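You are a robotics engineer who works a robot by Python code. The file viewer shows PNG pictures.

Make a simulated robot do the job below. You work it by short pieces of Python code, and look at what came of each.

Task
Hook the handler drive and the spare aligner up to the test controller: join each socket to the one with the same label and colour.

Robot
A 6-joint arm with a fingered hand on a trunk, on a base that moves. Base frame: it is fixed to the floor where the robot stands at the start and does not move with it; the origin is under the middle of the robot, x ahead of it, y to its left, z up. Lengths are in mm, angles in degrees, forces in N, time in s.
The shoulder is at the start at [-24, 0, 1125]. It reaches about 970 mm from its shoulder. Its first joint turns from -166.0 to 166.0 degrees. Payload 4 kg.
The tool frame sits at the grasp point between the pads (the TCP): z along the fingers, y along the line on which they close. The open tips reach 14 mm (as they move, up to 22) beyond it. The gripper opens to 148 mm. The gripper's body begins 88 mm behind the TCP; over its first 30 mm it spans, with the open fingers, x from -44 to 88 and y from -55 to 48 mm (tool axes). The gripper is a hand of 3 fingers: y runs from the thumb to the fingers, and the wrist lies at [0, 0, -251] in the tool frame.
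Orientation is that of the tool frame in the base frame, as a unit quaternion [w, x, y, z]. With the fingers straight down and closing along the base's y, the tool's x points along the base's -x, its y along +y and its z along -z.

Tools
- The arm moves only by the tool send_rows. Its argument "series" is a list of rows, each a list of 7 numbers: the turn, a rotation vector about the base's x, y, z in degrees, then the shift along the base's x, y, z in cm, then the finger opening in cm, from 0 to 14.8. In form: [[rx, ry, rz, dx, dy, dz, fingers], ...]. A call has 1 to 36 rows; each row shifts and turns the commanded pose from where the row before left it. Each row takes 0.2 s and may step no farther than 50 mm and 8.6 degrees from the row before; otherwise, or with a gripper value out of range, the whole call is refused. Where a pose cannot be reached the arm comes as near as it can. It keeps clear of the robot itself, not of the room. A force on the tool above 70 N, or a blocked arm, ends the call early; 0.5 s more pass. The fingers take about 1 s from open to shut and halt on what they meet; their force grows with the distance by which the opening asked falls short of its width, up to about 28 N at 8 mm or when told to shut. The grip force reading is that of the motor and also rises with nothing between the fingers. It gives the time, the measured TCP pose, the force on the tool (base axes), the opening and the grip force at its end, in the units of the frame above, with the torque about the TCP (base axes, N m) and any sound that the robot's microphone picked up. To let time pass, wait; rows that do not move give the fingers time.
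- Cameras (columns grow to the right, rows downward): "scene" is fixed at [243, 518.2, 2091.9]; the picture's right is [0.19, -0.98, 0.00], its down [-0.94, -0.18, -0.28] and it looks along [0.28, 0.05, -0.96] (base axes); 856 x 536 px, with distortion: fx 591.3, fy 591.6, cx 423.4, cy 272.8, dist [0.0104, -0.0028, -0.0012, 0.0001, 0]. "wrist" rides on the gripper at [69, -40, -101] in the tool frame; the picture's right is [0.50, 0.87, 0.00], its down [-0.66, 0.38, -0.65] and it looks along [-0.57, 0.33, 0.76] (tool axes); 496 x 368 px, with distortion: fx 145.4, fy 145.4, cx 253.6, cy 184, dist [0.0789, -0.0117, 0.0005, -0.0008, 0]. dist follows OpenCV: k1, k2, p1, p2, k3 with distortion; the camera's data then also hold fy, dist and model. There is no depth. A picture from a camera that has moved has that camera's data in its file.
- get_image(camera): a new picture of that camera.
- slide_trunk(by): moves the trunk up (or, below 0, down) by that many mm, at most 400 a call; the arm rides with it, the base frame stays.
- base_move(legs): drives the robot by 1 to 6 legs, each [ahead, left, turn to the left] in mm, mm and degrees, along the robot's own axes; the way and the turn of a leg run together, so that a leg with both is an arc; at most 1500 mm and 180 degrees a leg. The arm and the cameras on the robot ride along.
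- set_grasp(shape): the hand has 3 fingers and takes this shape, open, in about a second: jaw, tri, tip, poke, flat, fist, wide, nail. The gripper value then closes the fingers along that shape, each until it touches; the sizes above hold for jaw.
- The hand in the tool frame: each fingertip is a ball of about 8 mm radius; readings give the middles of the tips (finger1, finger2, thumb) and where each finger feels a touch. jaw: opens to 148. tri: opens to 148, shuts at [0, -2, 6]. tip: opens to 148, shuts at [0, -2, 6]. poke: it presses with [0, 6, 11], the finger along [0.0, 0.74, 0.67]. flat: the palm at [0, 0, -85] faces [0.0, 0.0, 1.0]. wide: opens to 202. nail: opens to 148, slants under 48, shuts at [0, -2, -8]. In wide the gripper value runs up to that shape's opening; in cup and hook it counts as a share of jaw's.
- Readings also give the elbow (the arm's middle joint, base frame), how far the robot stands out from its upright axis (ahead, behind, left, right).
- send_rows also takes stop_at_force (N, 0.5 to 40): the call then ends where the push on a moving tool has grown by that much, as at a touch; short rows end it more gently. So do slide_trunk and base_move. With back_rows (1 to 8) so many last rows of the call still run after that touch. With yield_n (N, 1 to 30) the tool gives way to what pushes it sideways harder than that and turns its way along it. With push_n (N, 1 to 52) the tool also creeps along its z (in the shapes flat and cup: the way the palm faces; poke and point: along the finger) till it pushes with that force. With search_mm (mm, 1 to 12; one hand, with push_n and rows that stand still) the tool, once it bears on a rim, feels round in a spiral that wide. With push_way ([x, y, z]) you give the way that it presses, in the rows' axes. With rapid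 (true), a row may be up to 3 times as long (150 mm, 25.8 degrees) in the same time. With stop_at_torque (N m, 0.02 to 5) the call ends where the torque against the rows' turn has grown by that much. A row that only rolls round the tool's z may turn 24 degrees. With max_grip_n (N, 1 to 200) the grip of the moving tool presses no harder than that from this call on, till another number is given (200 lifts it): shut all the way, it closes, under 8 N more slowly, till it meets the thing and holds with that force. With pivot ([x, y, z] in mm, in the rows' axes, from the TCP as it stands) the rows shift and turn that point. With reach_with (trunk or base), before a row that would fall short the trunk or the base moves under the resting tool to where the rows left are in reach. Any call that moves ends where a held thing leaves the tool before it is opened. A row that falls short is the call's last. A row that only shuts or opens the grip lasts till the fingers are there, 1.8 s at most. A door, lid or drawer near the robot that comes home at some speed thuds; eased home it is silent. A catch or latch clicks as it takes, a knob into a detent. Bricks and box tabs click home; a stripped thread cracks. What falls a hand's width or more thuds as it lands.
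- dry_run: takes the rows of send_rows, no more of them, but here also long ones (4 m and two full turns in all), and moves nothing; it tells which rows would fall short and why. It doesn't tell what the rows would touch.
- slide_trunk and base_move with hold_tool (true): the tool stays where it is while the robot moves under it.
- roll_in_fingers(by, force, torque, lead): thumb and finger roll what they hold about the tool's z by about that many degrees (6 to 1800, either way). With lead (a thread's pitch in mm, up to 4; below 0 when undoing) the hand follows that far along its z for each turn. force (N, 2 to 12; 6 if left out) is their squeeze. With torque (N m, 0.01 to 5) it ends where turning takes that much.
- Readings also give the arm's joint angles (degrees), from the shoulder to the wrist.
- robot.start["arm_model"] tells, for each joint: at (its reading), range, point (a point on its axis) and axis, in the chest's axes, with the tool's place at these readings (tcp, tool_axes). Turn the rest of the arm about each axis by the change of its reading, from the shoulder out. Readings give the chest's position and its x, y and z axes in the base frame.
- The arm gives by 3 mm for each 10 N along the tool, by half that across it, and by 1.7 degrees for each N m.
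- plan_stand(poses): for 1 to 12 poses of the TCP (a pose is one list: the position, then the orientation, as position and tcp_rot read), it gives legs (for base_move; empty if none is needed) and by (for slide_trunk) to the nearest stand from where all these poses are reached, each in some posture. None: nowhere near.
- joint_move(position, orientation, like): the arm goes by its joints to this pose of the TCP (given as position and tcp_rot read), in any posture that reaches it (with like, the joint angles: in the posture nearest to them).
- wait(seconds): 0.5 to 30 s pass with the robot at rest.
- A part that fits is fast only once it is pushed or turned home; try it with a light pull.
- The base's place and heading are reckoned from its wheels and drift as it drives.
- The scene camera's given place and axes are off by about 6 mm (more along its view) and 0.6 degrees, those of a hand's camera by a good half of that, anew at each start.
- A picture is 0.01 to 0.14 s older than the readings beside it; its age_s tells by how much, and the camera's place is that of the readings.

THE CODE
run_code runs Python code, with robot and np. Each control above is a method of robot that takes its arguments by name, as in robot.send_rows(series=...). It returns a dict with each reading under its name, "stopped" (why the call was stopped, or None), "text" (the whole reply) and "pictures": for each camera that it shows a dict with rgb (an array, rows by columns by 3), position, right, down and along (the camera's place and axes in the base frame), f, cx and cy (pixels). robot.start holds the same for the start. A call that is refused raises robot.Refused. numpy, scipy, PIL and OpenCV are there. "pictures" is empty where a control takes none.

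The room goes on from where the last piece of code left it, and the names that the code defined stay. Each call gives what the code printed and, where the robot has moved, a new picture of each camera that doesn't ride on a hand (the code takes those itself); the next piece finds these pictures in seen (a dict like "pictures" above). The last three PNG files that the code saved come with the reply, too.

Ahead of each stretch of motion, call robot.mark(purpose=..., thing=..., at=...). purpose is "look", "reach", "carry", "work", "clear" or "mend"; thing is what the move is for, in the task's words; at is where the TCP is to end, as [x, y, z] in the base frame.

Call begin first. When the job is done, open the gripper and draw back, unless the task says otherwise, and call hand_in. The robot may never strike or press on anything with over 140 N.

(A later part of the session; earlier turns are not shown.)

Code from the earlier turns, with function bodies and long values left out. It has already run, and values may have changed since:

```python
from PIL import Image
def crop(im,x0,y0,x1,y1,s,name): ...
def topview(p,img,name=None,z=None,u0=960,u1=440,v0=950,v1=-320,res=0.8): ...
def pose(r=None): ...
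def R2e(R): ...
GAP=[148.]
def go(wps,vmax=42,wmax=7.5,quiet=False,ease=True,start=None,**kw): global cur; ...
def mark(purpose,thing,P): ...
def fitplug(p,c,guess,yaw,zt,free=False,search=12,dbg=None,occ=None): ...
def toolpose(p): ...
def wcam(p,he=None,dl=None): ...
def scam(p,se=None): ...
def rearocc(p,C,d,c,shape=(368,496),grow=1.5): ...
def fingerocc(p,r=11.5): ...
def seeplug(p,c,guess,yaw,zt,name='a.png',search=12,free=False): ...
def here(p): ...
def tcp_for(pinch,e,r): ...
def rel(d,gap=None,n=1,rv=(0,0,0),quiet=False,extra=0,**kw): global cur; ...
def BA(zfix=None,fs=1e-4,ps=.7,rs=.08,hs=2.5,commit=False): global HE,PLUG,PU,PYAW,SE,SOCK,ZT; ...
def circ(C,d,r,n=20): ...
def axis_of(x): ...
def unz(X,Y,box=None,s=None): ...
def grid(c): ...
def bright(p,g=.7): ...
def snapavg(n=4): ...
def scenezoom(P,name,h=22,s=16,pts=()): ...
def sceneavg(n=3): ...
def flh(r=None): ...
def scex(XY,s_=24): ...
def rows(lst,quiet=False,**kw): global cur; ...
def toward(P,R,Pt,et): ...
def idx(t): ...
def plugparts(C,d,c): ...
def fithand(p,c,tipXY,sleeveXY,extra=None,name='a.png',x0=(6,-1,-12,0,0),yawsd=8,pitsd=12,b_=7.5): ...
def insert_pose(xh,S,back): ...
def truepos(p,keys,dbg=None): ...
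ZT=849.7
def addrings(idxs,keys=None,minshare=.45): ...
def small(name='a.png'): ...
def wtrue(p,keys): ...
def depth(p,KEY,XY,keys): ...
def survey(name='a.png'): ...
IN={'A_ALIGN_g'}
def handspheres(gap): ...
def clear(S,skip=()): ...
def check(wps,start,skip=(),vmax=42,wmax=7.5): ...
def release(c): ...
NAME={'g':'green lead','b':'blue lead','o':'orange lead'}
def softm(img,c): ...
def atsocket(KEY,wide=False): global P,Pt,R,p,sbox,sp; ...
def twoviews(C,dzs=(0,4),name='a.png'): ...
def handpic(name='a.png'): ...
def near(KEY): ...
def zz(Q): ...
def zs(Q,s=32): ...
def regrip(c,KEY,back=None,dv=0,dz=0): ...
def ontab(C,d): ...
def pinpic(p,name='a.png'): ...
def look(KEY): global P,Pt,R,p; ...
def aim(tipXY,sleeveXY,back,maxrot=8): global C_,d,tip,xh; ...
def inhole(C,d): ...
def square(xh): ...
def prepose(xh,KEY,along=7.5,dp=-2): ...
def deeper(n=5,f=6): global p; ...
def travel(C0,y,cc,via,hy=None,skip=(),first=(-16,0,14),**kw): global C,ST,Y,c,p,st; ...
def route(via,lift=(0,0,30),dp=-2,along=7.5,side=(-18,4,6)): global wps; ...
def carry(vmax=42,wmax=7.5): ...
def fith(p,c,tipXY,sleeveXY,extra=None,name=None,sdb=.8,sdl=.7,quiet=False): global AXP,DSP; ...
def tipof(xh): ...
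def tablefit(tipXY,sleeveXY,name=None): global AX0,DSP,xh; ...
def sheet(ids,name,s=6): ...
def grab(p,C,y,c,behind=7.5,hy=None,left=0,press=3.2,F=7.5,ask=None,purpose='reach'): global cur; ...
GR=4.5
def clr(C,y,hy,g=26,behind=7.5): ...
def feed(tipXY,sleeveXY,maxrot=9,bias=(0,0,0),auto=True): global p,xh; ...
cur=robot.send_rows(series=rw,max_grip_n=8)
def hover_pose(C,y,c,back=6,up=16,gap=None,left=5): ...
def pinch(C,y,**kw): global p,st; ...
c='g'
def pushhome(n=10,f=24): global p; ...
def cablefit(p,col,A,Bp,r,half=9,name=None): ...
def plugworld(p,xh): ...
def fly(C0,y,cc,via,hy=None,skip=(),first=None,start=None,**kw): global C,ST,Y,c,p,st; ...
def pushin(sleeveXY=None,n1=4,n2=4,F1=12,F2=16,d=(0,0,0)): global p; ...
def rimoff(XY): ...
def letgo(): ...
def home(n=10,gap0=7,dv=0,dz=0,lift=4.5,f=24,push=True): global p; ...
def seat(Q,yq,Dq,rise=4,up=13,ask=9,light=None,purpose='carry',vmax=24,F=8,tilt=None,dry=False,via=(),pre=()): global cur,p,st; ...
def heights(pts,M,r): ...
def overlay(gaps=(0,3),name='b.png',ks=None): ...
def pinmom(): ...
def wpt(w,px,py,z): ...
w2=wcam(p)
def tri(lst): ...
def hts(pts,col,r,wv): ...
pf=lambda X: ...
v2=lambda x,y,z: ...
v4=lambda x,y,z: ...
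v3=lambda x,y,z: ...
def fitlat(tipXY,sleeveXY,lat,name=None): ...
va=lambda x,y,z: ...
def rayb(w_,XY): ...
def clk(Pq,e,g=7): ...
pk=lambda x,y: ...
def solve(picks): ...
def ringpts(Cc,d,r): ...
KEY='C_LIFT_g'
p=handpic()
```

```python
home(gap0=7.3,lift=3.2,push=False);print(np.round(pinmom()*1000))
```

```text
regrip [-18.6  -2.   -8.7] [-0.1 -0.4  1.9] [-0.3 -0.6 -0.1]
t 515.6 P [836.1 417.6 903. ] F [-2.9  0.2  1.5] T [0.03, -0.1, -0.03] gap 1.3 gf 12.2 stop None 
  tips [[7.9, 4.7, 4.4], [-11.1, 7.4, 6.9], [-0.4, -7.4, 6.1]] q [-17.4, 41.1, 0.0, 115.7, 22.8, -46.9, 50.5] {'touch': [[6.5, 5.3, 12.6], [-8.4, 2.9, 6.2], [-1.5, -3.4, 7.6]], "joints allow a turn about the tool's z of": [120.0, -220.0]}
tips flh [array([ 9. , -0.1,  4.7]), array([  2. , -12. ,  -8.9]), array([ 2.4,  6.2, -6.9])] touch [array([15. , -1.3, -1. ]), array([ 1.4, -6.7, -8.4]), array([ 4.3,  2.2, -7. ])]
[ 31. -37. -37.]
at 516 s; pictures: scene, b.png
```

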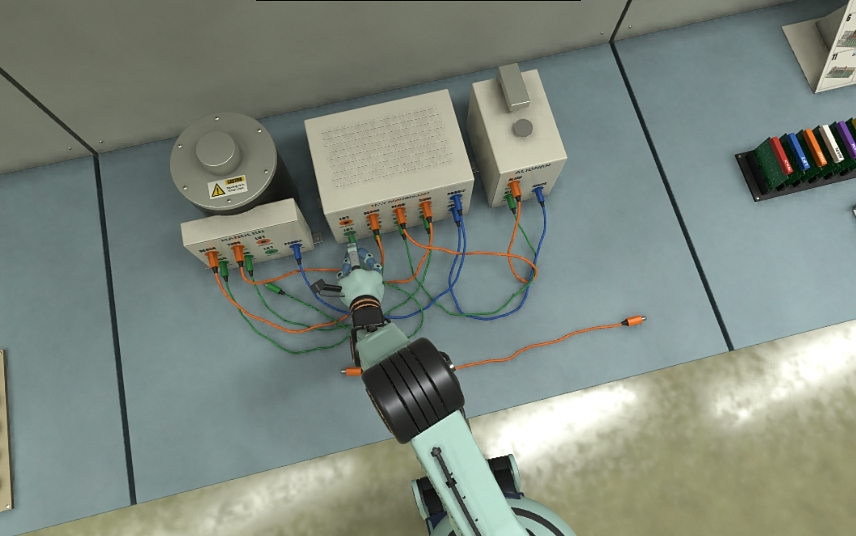

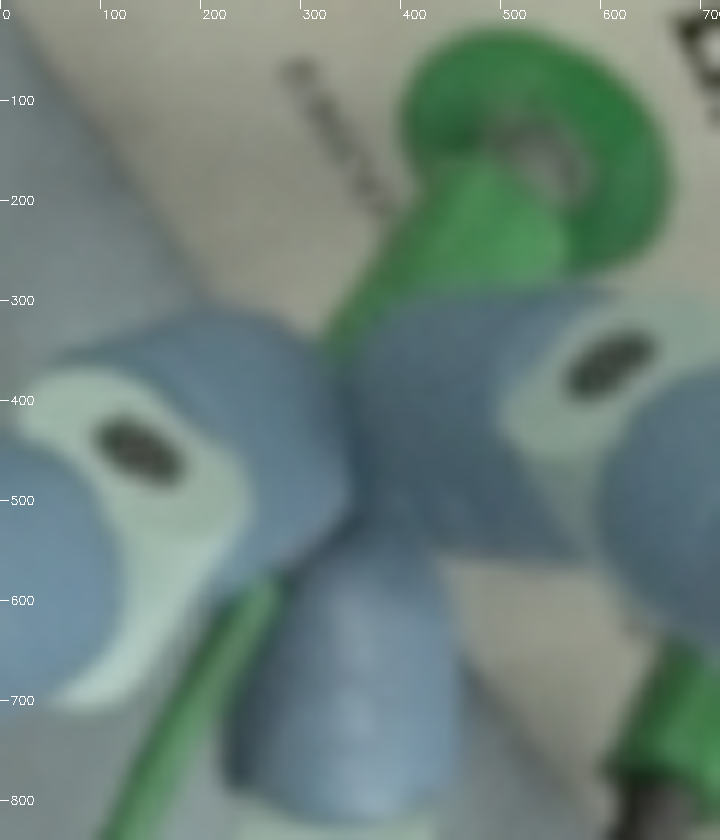

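```python
pushhome(8,22);print(np.round(pinmom()*1000))
```

```text
t 517.8 P [838.  418.7 901.4] F [-6.4 -0.1  1.6] T [0.01, 0.05, -0.04] gap 1.7 gf 4.1 stop stopped in row 8: the force on the tool changed by as much as was asked; the commanded pose now lies on the row's line, as far along as the tool got 
  tips [[6.3, 4.7, 3.7], [-9.0, 6.2, 5.8], [-0.4, -7.4, 6.1]] q [-17.4, 41.3, 0.0, 115.0, 23.1, -45.6, 50.0] {'touch': [None, [-7.2, 4.2, 11.9], [0.2, -2.7, 7.3]], "joints allow a turn about the tool's z of": [120.0, -220.0], 'stopped in row 8': "the force on the tool changed by as much as was asked; the commanded pose now lies on the row's line, as far along as the tool got"}
tips flh [array([ 7.7, -0.9,  4. ]), array([ 1.8, -9.9, -7.2]), array([ 2.4,  6.2, -6.9])] touch [None, array([  7. ,  -7.2, -10.5]), array([ 5.1,  2.4, -5.3])]
NO SNAP C_LIFT_g 16
[ 17. 112. -17.]
at 518 s; pictures: scene, a.png
```

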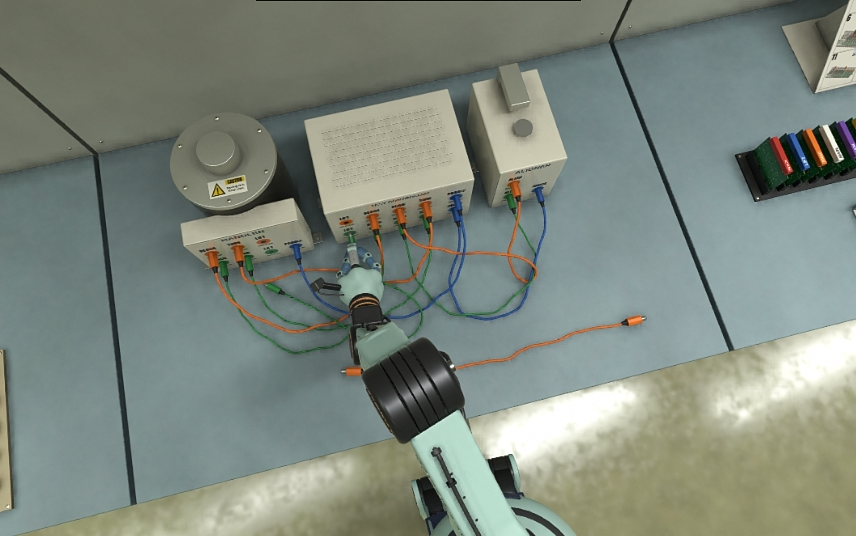

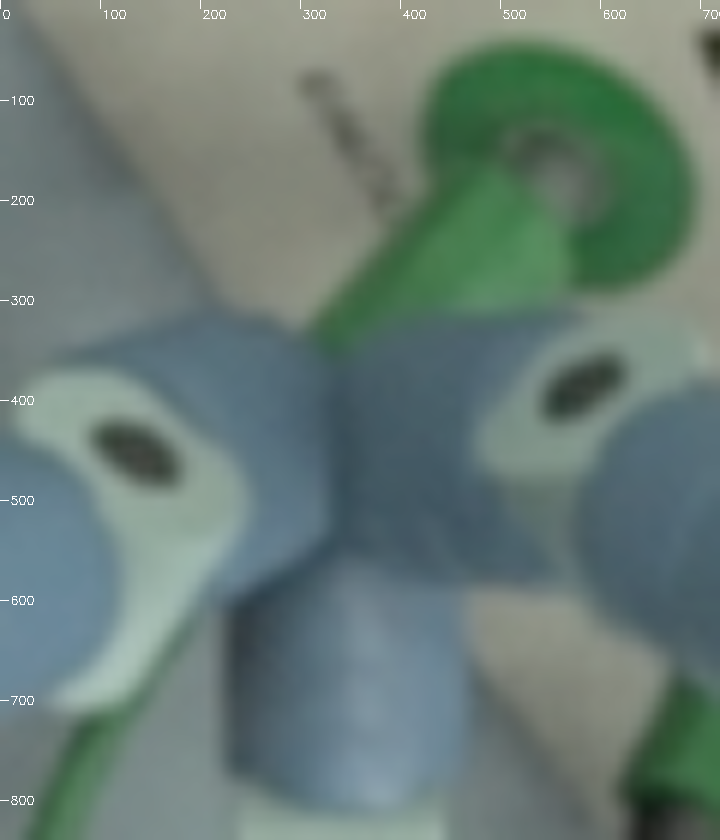

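```python
mark('mend',NAME[c],pose()[0]+[3,0,8])
rows([([.4,0,2.5],0),([.6,0,2.5],0),([.8,0,2.2],0)]);p=handpic();print(np.round(pinmom()*1000),truepos(p,[KEY,'C_LIFT_o']));overlay(gaps=(4,7.5),ks=[KEY,'C_LIFT_o'])
```

```text
t 518.8 P [839.3 417.2 909. ] F [-9.   0.5 -1.2] T [0.01, 0.14, 0.01] gap 1.8 gf 5.0 stop None 
  tips [[6.3, 4.7, 3.7], [-9.0, 6.2, 5.8], [-0.4, -7.4, 6.1]] q [-17.2, 40.1, 0.0, 115.5, 22.9, -45.1, 49.8] {'touch': [None, [-7.5, 3.8, 12.9], [-0.6, -6.2, 10.8]], "joints allow a turn about the tool's z of": [120.0, -220.0]}
tips flh [array([ 7.7, -0.9,  4. ]), array([ 1.8, -9.9, -7.2]), array([ 2.4,  6.2, -6.9])] touch [None, array([  7.5,  -7. , -11.4]), array([ 6.4,  5.1, -9.4])]
[  2. -13.  -4.] (array([838.5, 415.6, 908.7]), array([-0.6, -0.3, -0.7]), ['C_LIFT_g', 'C_LIFT_o'], array([-0. ,  0.2, -0. , -0.1]))
at 519 s; pictures: scene, a.png, b.png
```

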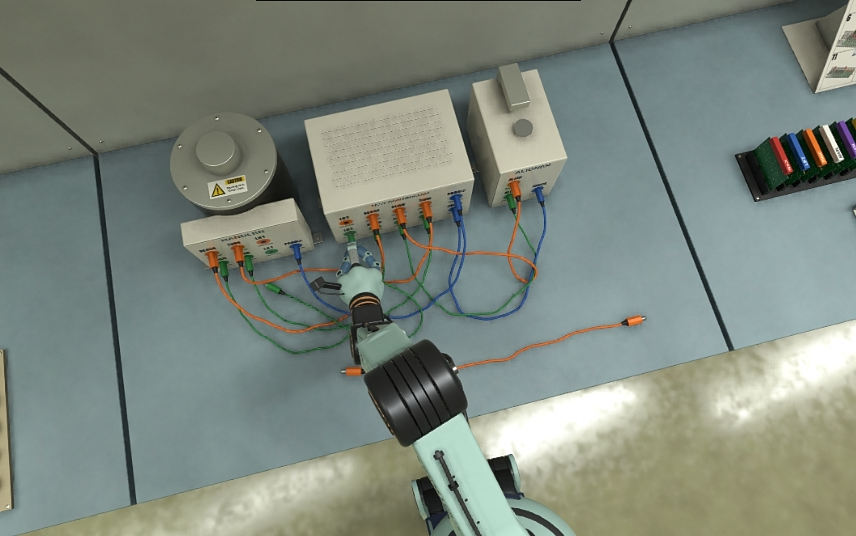

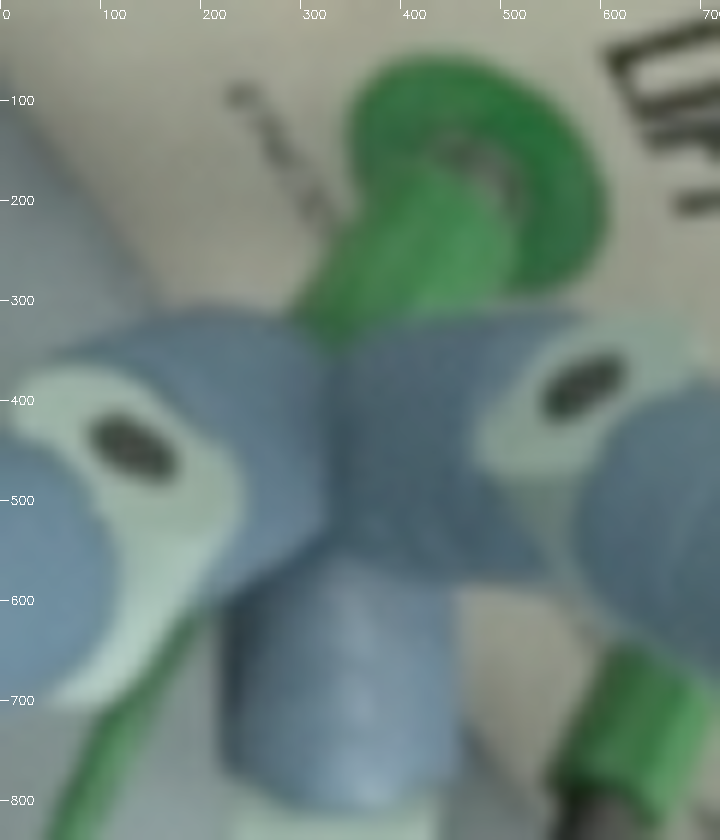

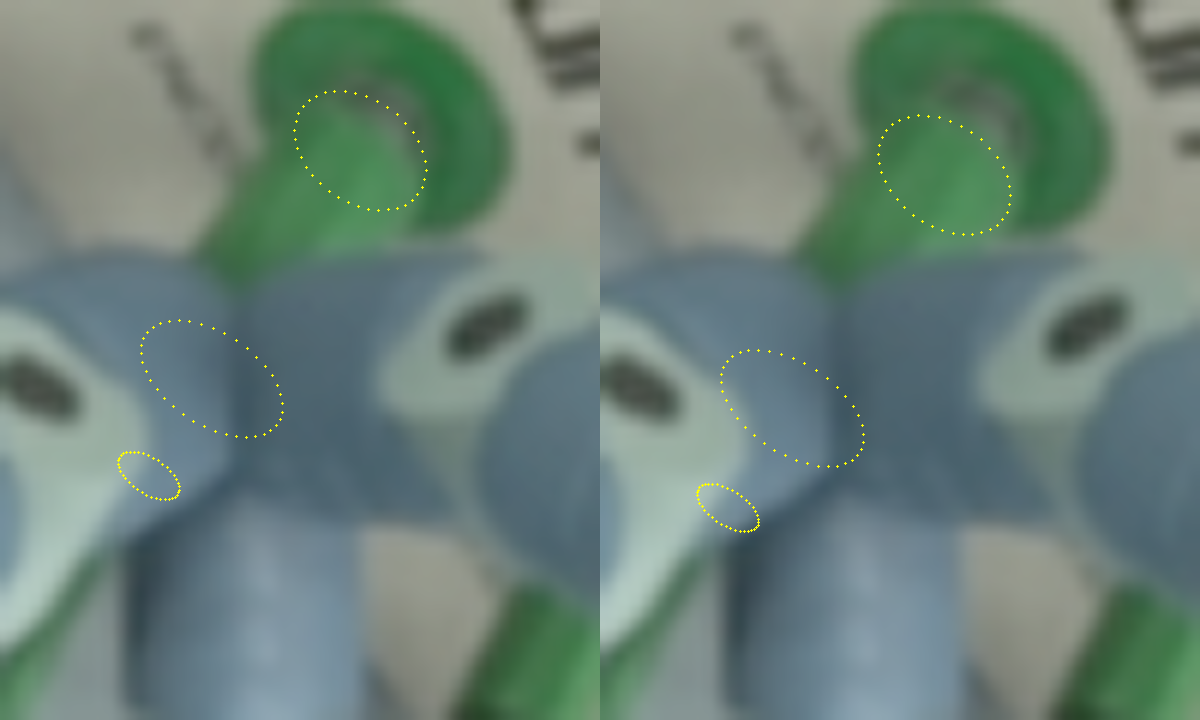

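```python
mark('work',NAME[c],SOCK[KEY]+[-37,0,10])
rows([([1.7,0,.6],0),([1.7,0,.4],0),([1.6,0,0],0)]);p=handpic();print(np.round(pinmom()*1000),truepos(p,[KEY,'C_LIFT_o']))
if cur.get('heard')=='snap': IN.add(KEY)
```

```text
t 519.5 P [840.  418.8 908.8] F [-14.3  -0.7   0.3] T [-0.01, 0.21, -0.01] gap 2.0 gf 4.9 stop None 
  tips [[6.3, 4.7, 3.7], [-9.8, 5.0, 5.8], [-0.4, -7.4, 6.1]] q [-17.2, 40.1, 0.0, 115.0, 23.2, -44.3, 49.4] {'touch': [None, [-9.3, 3.3, 13.6], [-1.8, -6.6, 12.4]], "joints allow a turn about the tool's z of": [120.0, -220.0]}
tips flh [array([ 7.7, -0.9,  4. ]), array([ 1. , -9.2, -8.3]), array([ 2.4,  6.2, -6.9])] touch [None, array([  7. ,  -7.5, -13.3]), array([  7. ,   4.8, -11.3])]
[-2. 83. 67.] (array([840.2, 416.1, 909.9]), array([ 0.7, -0.9,  0.3]), ['C_LIFT_g', 'C_LIFT_o'], array([ 0.4,  0.3, -0.1, -0.1]))
at 520 s; pictures: scene, a.png
```

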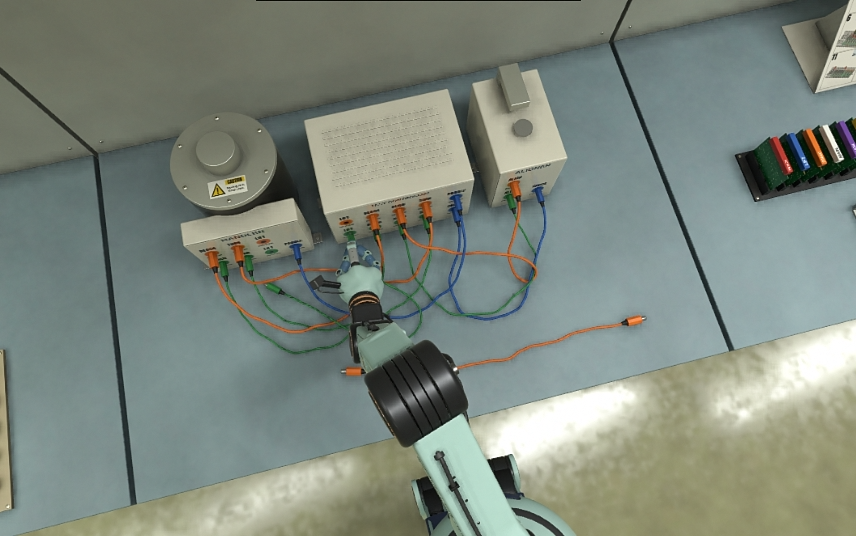

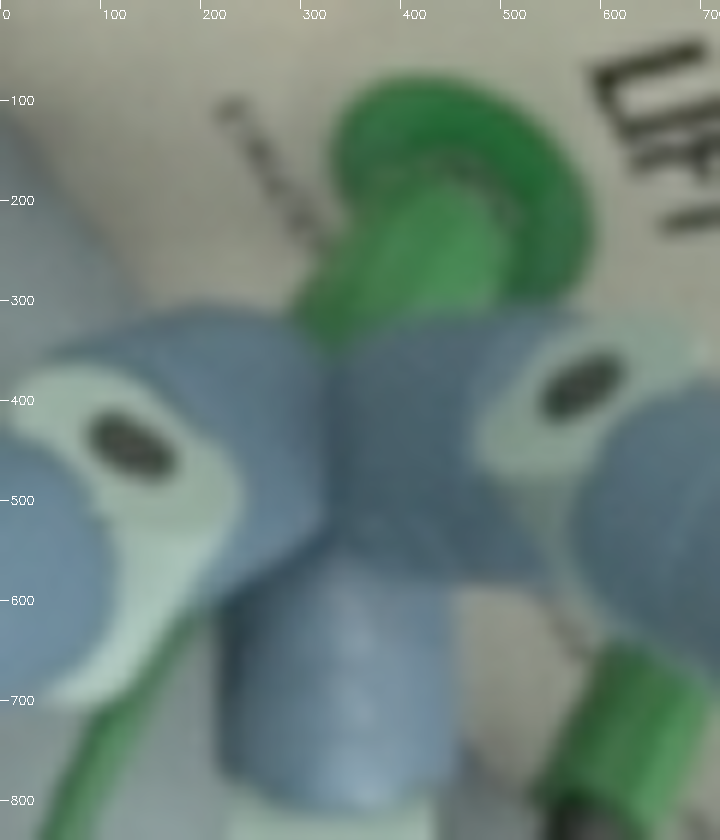

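```python
rows([([1,0,1.2],0),([1.5,0,.6],0),([1.5,0,.2],0)]);p=handpic();print(np.round(pinmom()*1000),truepos(p,[KEY,'C_LIFT_o']))
if cur.get('heard')=='snap': IN.add(KEY)
```

```text
t 520.4 P [843.8 417.9 912.4] F [-13.9  -0.3   0.2] T [-0.02, 0.2, -0.02] gap 2.1 gf 4.7 stop None 
  tips [[6.3, 4.7, 3.7], [-9.8, 5.0, 5.8], [-0.7, -8.3, 6.4]] q [-17.1, 40.0, 0.0, 114.3, 23.3, -43.7, 49.1] {'touch': [None, [-8.3, 3.6, 13.6], [-1.6, -6.4, 12.1]], "joints allow a turn about the tool's z of": [120.0, -220.0], 'heard': 'snap'}
tips flh [array([ 7.7, -0.9,  4. ]), array([ 1. , -9.2, -8.3]), array([ 2.2,  6.8, -7.7])] touch [None, array([  7.6,  -7.3, -12.5]), array([  6.9,   4.7, -10.9])]
[-15.  14.  21.] (array([843.9, 416.2, 911.9]), array([ 1. , -0.8, -0.2]), ['C_LIFT_g', 'C_LIFT_o'], array([ 0.4, -0. , -0.1,  0. ]))
at 520 s; pictures: scene, a.png
```

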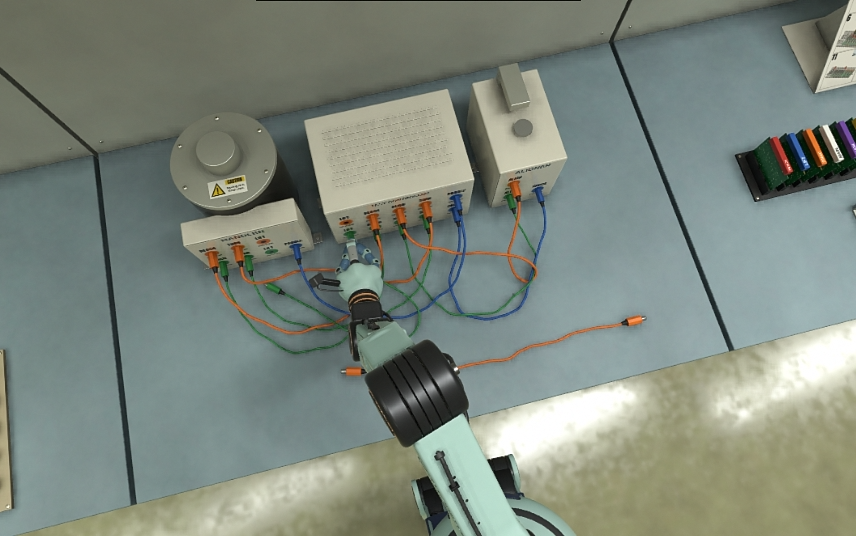

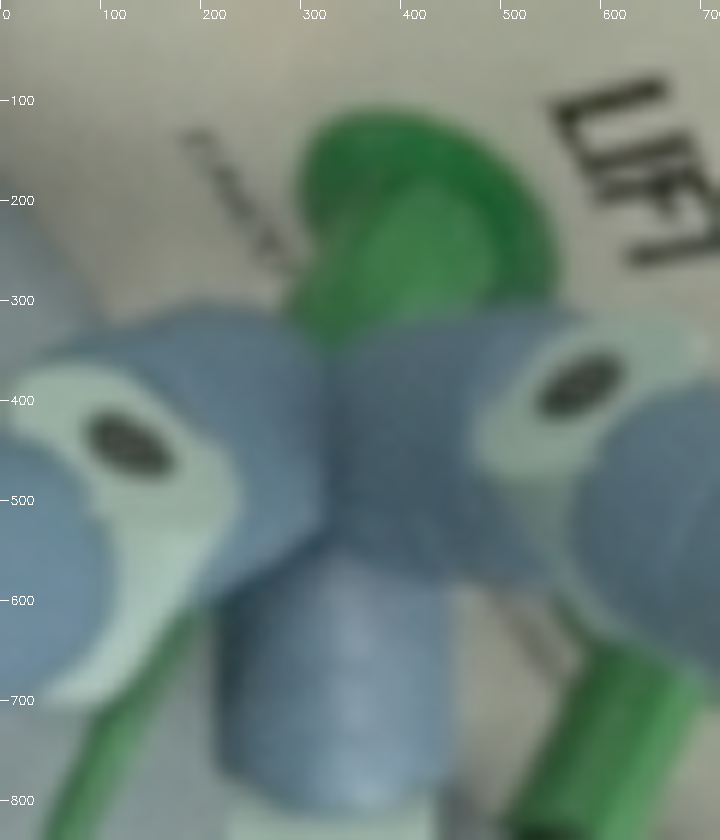

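```python
print(len(IN));overlay(gaps=(0,3),ks=[KEY,'C_LIFT_o']);sc=sceneavg()
topview(sc,sc['rgb'],'s.png',z=ZT+5,u0=900,u1=600,v0=720,v1=280,res=.35)
d=[];C0,y0,_,rms=fitplug(sc,'g',(805,590),45,ZT,search=15,dbg=d);print(C0,y0,rms);Image.fromarray(d[0]).save('w.png')
```

```text
17
[815.9 601.3 856.2] 49.283251650652986 0.11066258026537859
at 520 s; pictures: b.png, s.png, w.png
```

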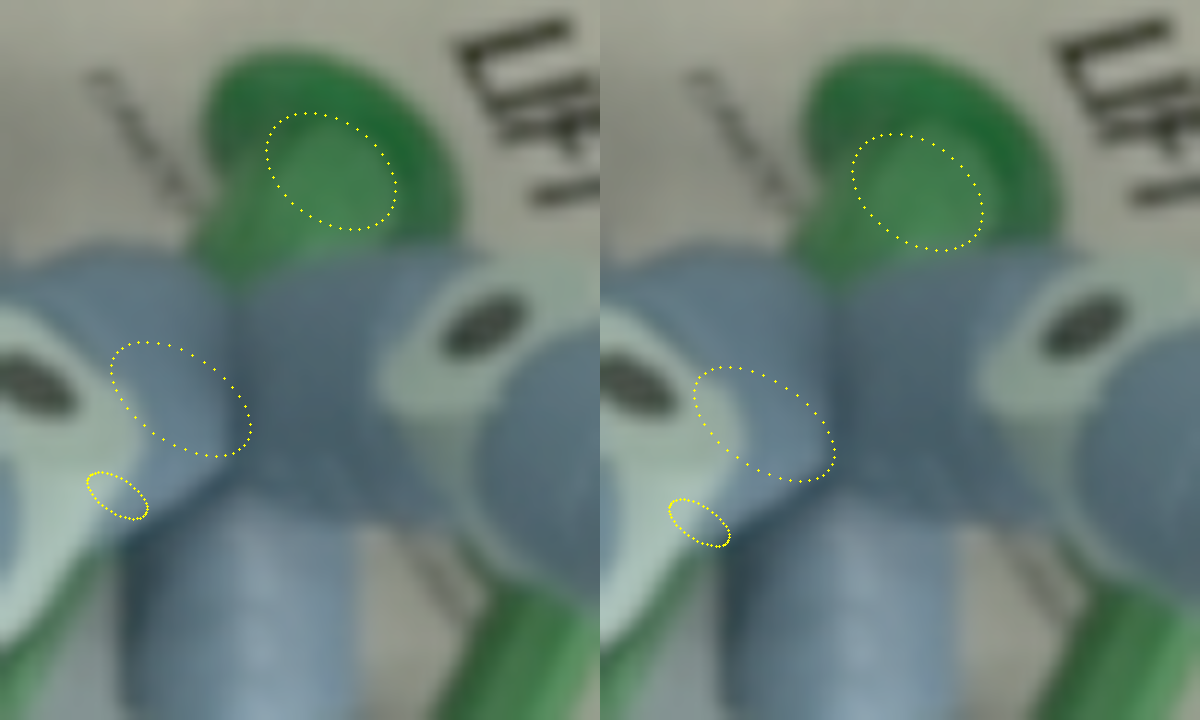

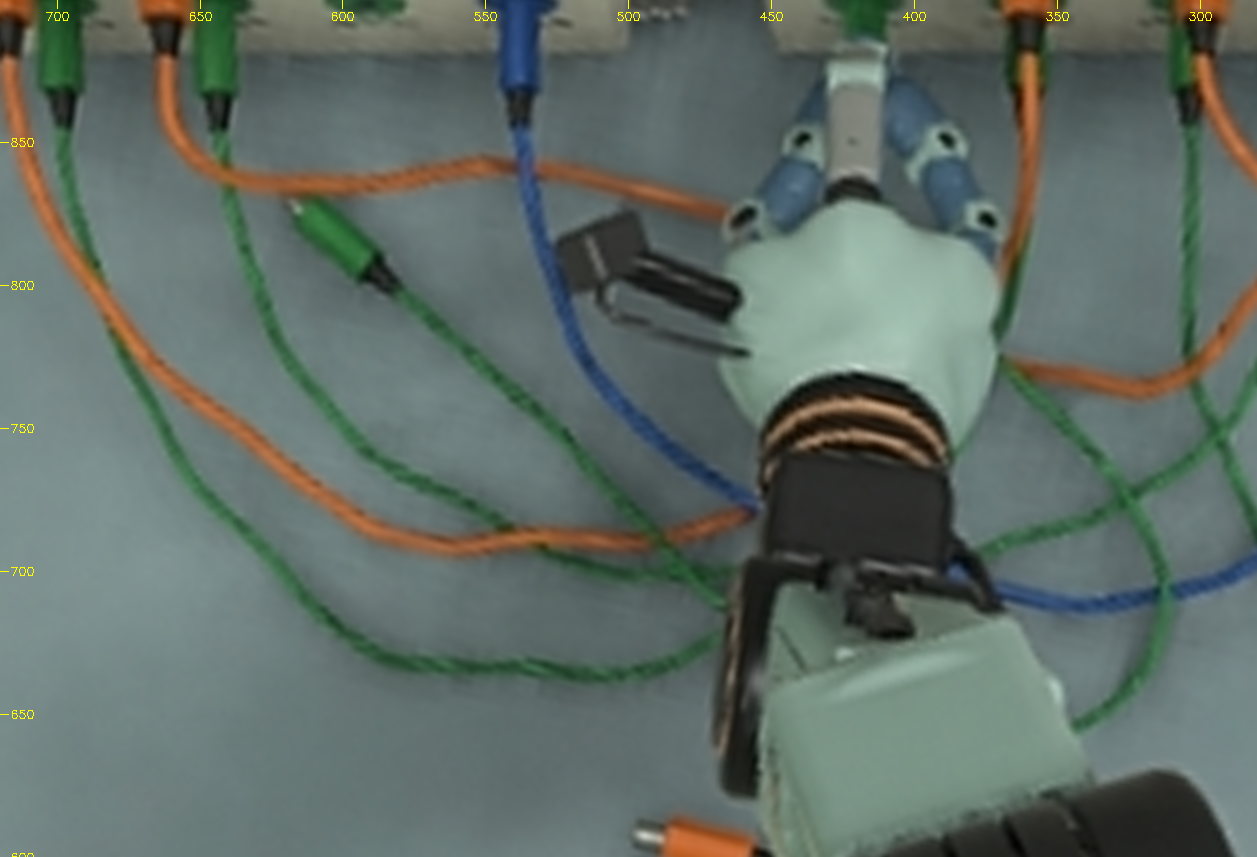

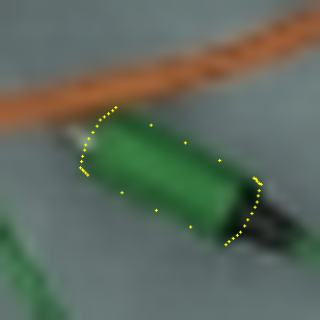

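```python
GT=47
travel(C0,y0,'g',[(772,432,958,10,54),(735,496,938,38,50),(768,551,904,46,47)],hy=46,gap=25,up=16,left=2)
print(pose()[0],R2e(pose()[1]))
```

```text
11 rows; joint step,err,min q5,q 14.0 0.0 24.0 [-19.  43. 100. -61. -24. 101.] {'panel': 24, 'table': 15, 'plugs': 9}
t 524.3 P [805.2 591.1 883.5] F [-0.4 -1.6  0.5] T [-0.04, 0.01, -0.07] gap 25.9 gf 0.0 stop None 
  tips [[17.1, 9.6, 5.3], [-18.0, 10.0, 5.2], [-0.4, -20.9, 6.1]] q [-18.8, 42.7, 0.0, 100.9, -59.5, -23.9, 99.3] {"joints allow a turn about the tool's z of": [70.0, -270.0]}
plug [816.1 602.4 856.2] 50.1 [] 0.053
[805.2 591.1 883.5] [45.9 46.8  4.6]
at 524 s; pictures: scene, b.png, w.png
```

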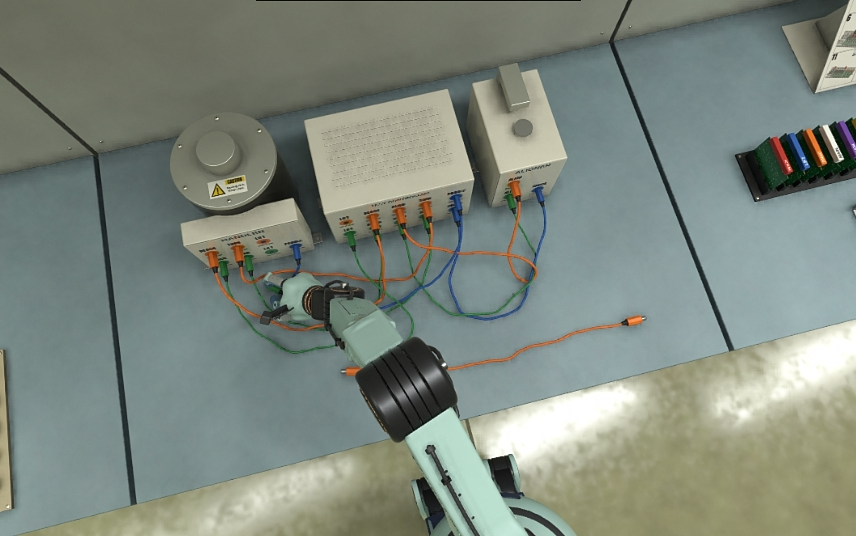

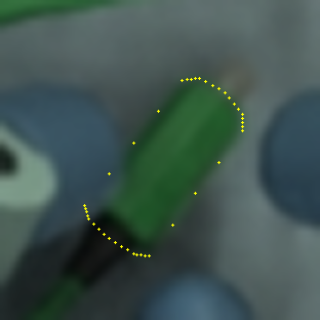

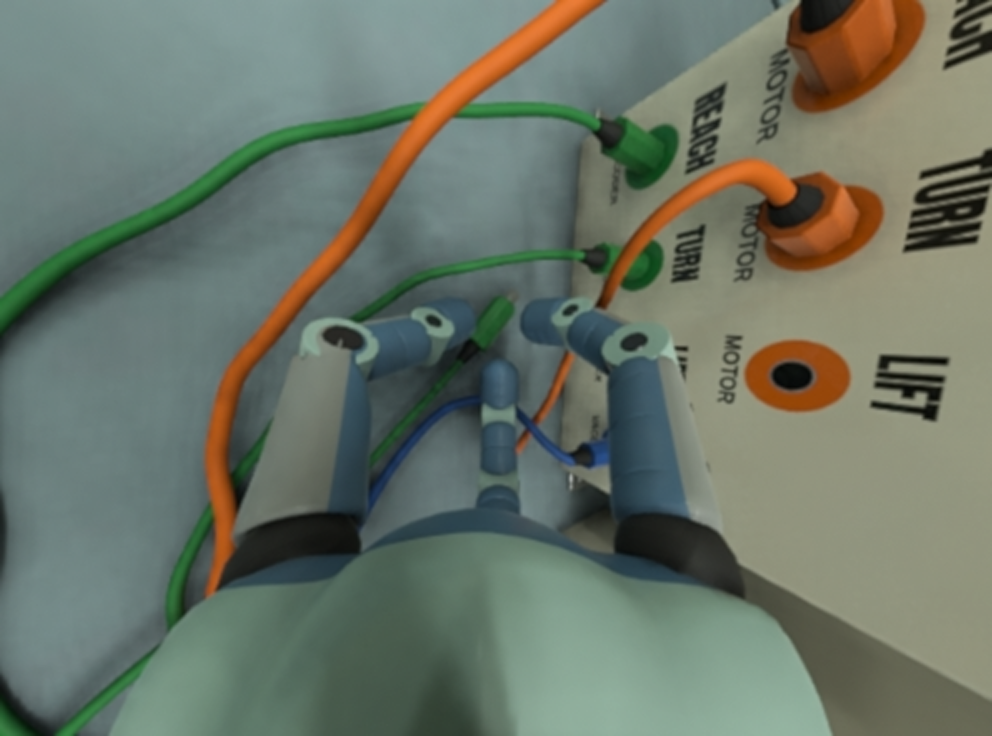

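```python
KEY='H_LIFT_g';wh=wcam(p);mark('mend',NAME['g'],pose()[0]+[0,0,24])
rows([([0,1,12],25),([1,1,12],25)]);p=snapavg();crop(p['rgb'],150,90,350,290,5,'w.png')
```

```text
t 525.1 P [807.8 593.5 908.8] F [-2.9  0.9 -2. ] T [0.07, 0.04, -0.08] gap 26.3 gf 0.1 stop None 
  tips [[17.1, 10.5, 6.5], [-17.4, 7.3, 5.2], [-0.4, -20.9, 6.1]] q [-19.0, 40.0, 0.0, 100.9, -64.4, -22.7, 105.0] {"joints allow a turn about the tool's z of": [70.0, -280.0]}
tips flh [array([17.3, -0.5, 12.1]), array([ -2.7, -15. , -12.2]), array([ -1.6,  17.9, -12.3])] touch []
at 525 s; pictures: scene, w.png
```

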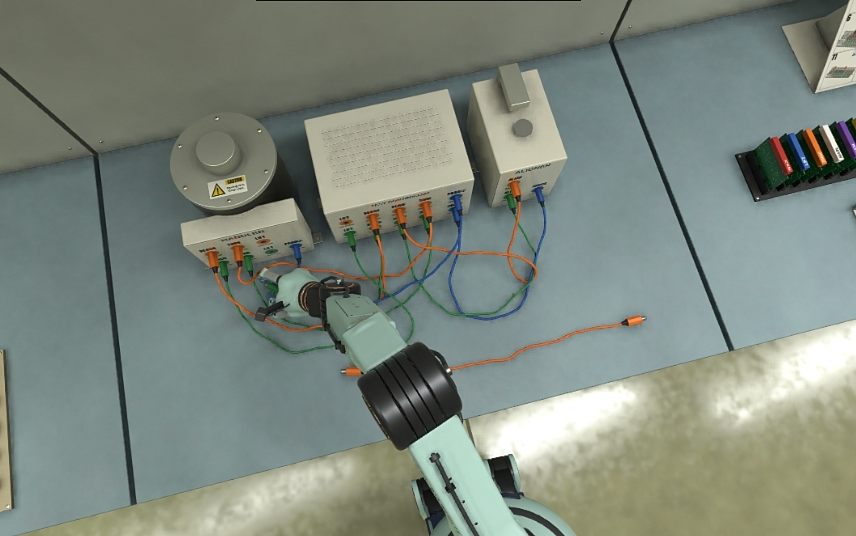

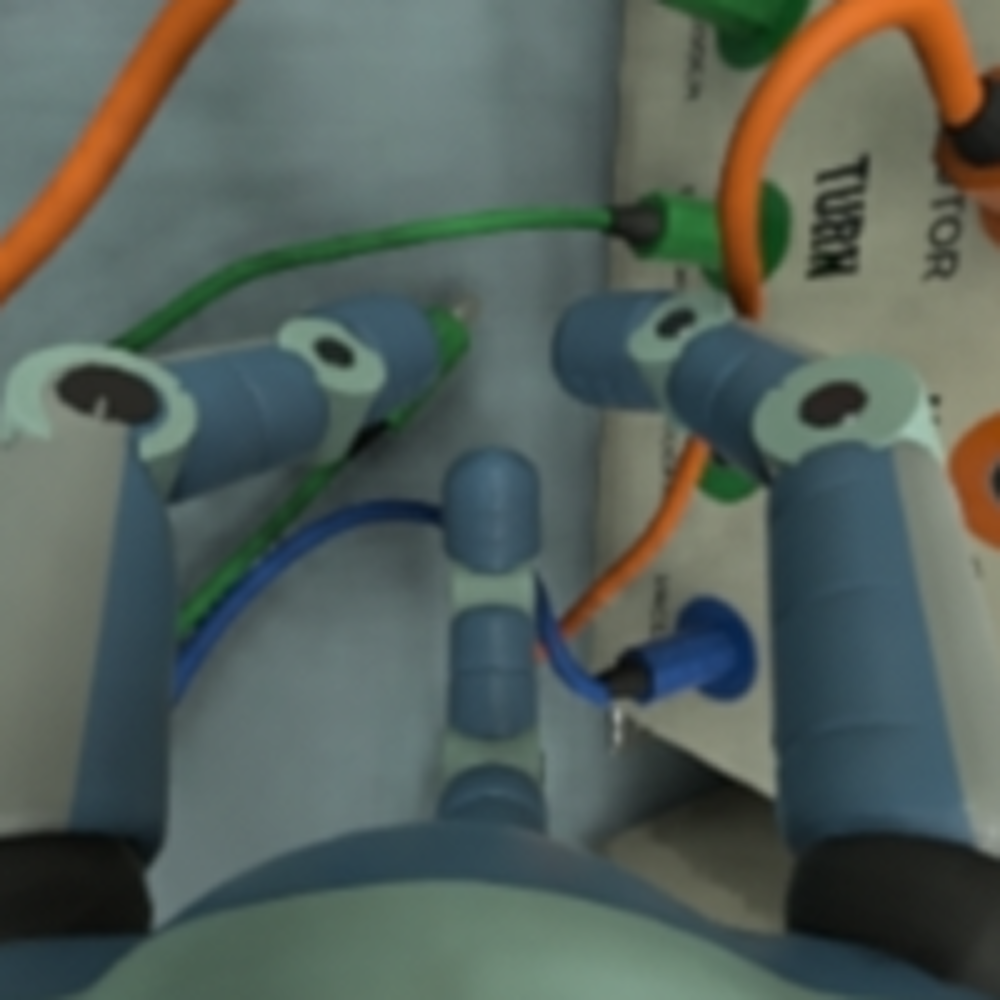

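```python
rows([([-14,-12,3],25),([-16,-14,3],25)]);p=snapavg();crop(p['rgb'],150,60,380,290,4.3,'w.png');wk=wcam(p)
```

```text
t 526.1 P [777.4 568.1 913.9] F [-0.2  1.   0.1] T [0.01, -0.0, -0.03] gap 27.0 gf 0.0 stop None 
  tips [[18.3, 10.2, 6.3], [-17.2, 12.3, 6.6], [-0.4, -20.9, 6.1]] q [-17.3, 35.9, 0.0, 109.0, -58.7, -25.6, 97.1] {"joints allow a turn about the tool's z of": [70.0, -270.0]}
tips flh [array([17.6,  0.3, 12.9]), array([  0. , -19.3, -11. ]), array([ -1.6,  17.9, -12.3])] touch []
at 526 s; pictures: scene, w.png
```

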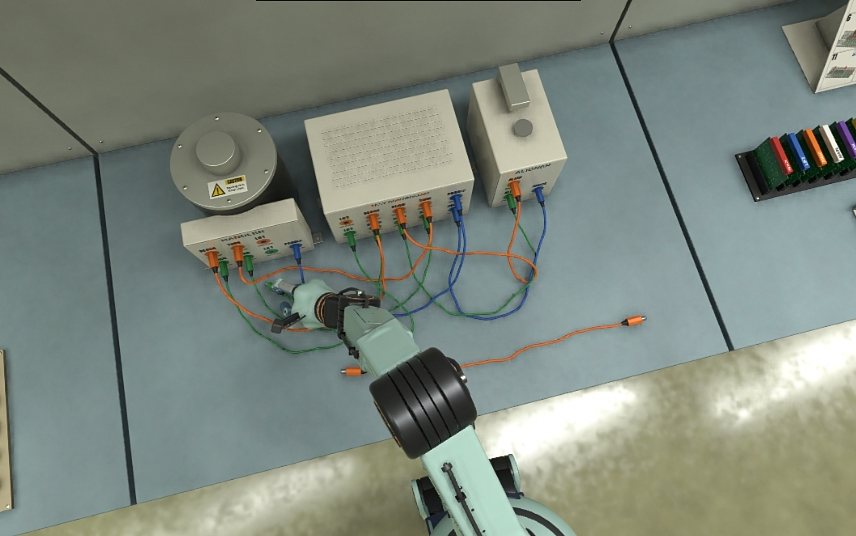

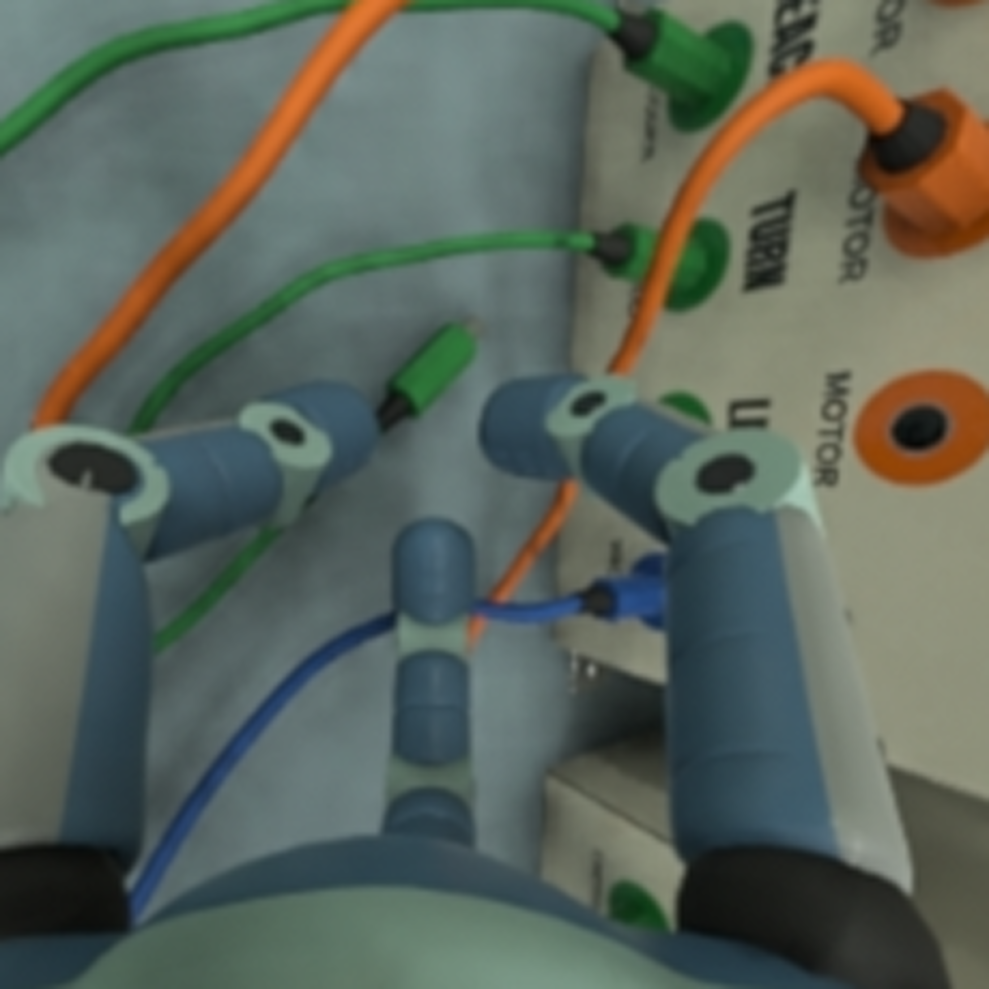

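```python
bl=np.vstack([cablefit(sc,'b',(850,537),(790,526),2.5,half=10),cablefit(sc,'b',(785,523),(735,475),2.5,half=10)])[::2]
print('blue',hts(bl,'b',2.5,w2));print('blue now',hts(bl,'b',2.5,wk))
og=cablefit(sc,'o',(838,630),(838,545),2.7,half=12)[::2];print('orange',hts(og,'o',2.7,wk))
tg=np.vstack([cablefit(sc,'g',(830,639),(780,622),2,half=8),cablefit(sc,'g',(778,620),(738,585),2,half=8),cablefit(sc,'g',(737,583),(722,553),2,half=7)])[::2];print('TURN green',hts(tg,'g',2,wk))
ro=cablefit(sc,'o',(775,665),(716,594),2.7,half=10)[::2];print('REACH orange',hts(ro,'o',2.7,wk))
```

```text
blue [[[836.0, 532.0, 42.0]], [[827.0, 530.0, 40.0]], [[818.0, 529.0, 39.0]], [[810.0, 527.0, 36.0]], [[801.0, 525.0, 34.0]], [[793.0, 521.0, 30.0]], [[785.0, 519.0, 26.0]], [[776.0, 516.0, 24.0]], [[768.0, 512.0, 22.0]], [], [], [], [], [[736.0, 478.0, 10.0]]]
blue now [[[836.0, 531.0, 44.0]], [[828.0, 530.0, 40.0]], [[821.0, 530.0, 32.0]], [], [], [[799.0, 524.0, 10.0]], [[789.0, 521.0, 10.0]], [[779.0, 518.0, 12.0]], [[770.0, 513.0, 14.0]], [[761.0, 507.0, 15.0]], [[754.0, 500.0, 16.0]], [[747.0, 492.0, 17.0]], [[740.0, 485.0, 18.0]], [[733.0, 477.0, 20.0]]]
orange [[], [], [], [], [], [[817.0, 569.0, 66.0]], [[822.0, 561.0, 58.0]], [[827.0, 553.0, 47.0]], [[832.0, 545.0, 36.0]]]
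TURN green [[[814.0, 629.0, 50.0]], [[805.0, 626.0, 50.0]], [[798.0, 625.0, 42.0]], [[789.0, 622.0, 41.0]], [[781.0, 620.0, 38.0]], [[773.0, 617.0, 35.0]], [[768.0, 614.0, 20.0]], [[761.0, 609.0, 16.0]], [[755.0, 603.0, 13.0]], [[747.0, 597.0, 12.0]], [[740.0, 589.0, 15.0]], [[734.0, 581.0, 14.0]], [], [], []]
REACH orange [[[769.0, 663.0, 18.0]], [[765.0, 658.0, 7.0]], [], [], [], [], [], [], [], []]
at 526 s; pictures: none, as the robot has not moved
```

```python
C1=np.array([816.0,602.0,ZT+6.5]);GT=46
Ph,eh,gh=hover_pose(C1,36,'g',up=15,left=1,gap=24);P0,R0=pose();GAP[0]=25;print(Ph)
wps=[(np.array([777,588,911.]),(37,46,GR),24),(np.array([787,592,891.]),(36,46,GR),24),(Ph,eh,gh,.6)]
j,cl=check(wps,(P0,R0));mark('reach',NAME['g'],Ph);go(wps,24,7,start=(P0,R0))
p=snapavg();C,Y=seeplug(p,'g',C1,50,ZT,name='b.png');crop(p['rgb'],150,60,380,290,4.3,'w.png')
```

```text
[806.4 595.1 884.9]
4 rows; joint step,err,min q5,q 14.0 0.0 19.0 [-22.  42. 103. -35. -19.  85.] {'panel': 50, 'table': 14, 'plugs': 17}
t 527.5 P [805.2 595.  884.3] F [-1.2  0.  -0.3] T [0.03, 0.02, -0.02] gap 25.0 gf 0.0 stop None 
  tips [[18.0, 10.8, 5.9], [-18.0, 9.8, 5.1], [-0.7, -21.0, 5.9]] q [-22.4, 41.6, 0.0, 103.1, -34.2, -19.4, 84.5] {"joints allow a turn about the tool's z of": [90.0, -260.0]}
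plug [816.7 602.7 856.2] 45.0 [] 0.049
at 527 s; pictures: scene, b.png, w.png
```

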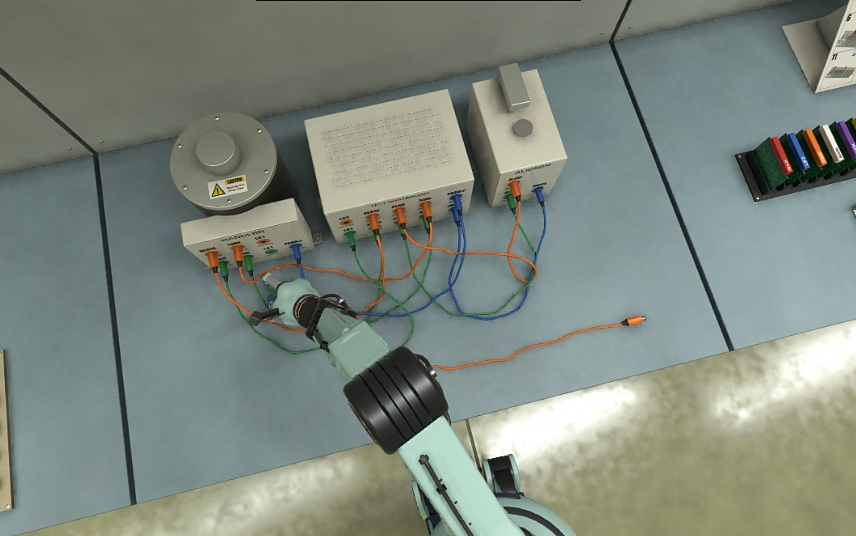

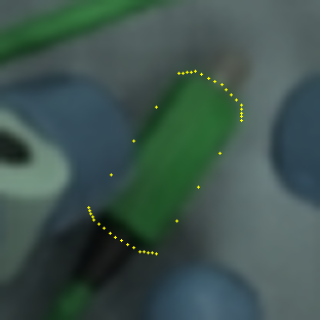

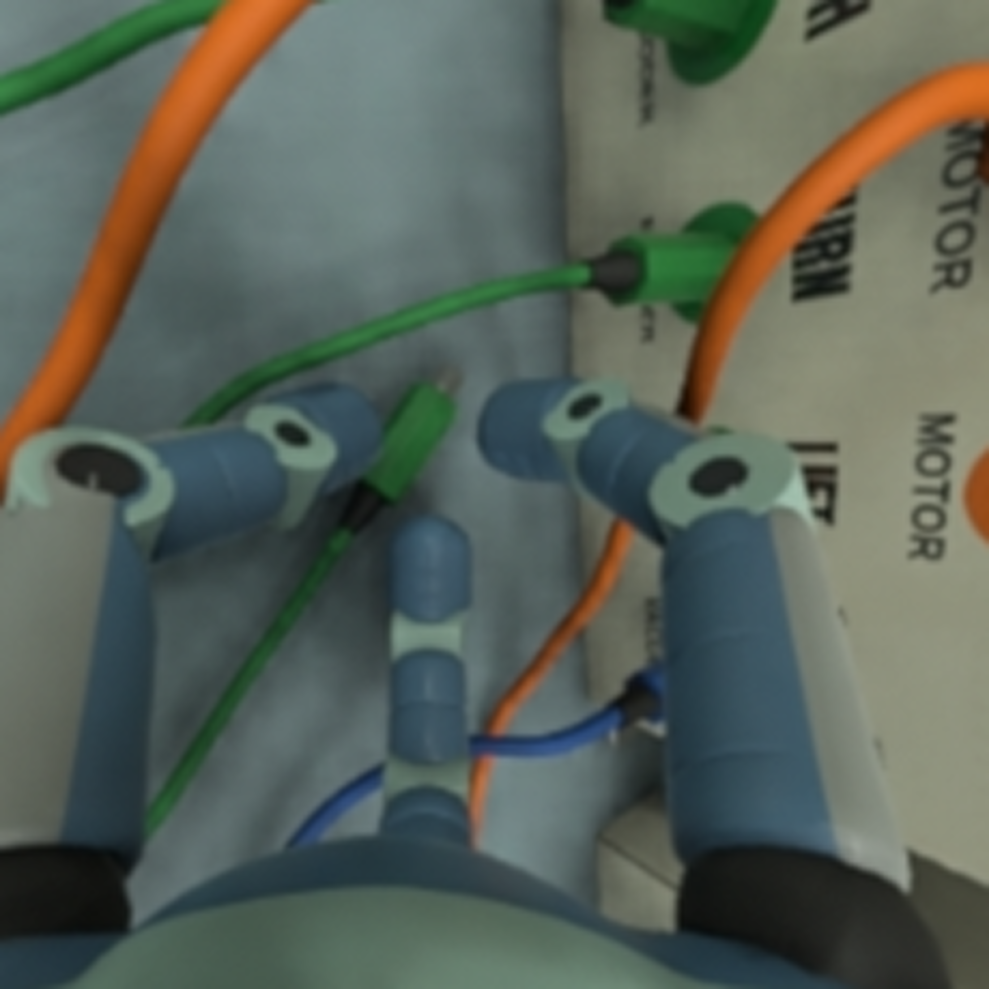

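```python
GAP[0]=23;wh2=wcam(p)
pinch((C+C1)/2,48,hy=38,ask=15,press=2.8,F=8,behind=4.8)
```

```text
t 529.3 P [814.8 597.6 867.6] F [-2.1 -0.1  4.2] T [0.0, 0.0, -0.03] gap 16.8 gf 7.1 stop None 
  tips [[8.1, 4.5, 4.0], [-10.5, 8.5, 5.1], [0.1, -14.1, 4.6]] q [-21.6, 44.9, 0.0, 99.5, -40.9, -19.6, 88.7] {'touch': [[5.6, 5.3, 11.8], [-9.9, 3.0, 4.2], [-2.2, -10.6, 6.6]], "joints allow a turn about the tool's z of": [80.0, -260.0]}
tips flh [array([8.8, 0.2, 5. ]), array([  1.2, -12.6,  -6.9]), array([-0.5, 12.3, -8.3])] touch [array([13.9, -1.8, -1.1]), array([-0.9, -7.5, -8.2]), array([ 0.9,  8.1, -9.7])]
at 529 s; pictures: scene, a.png
```

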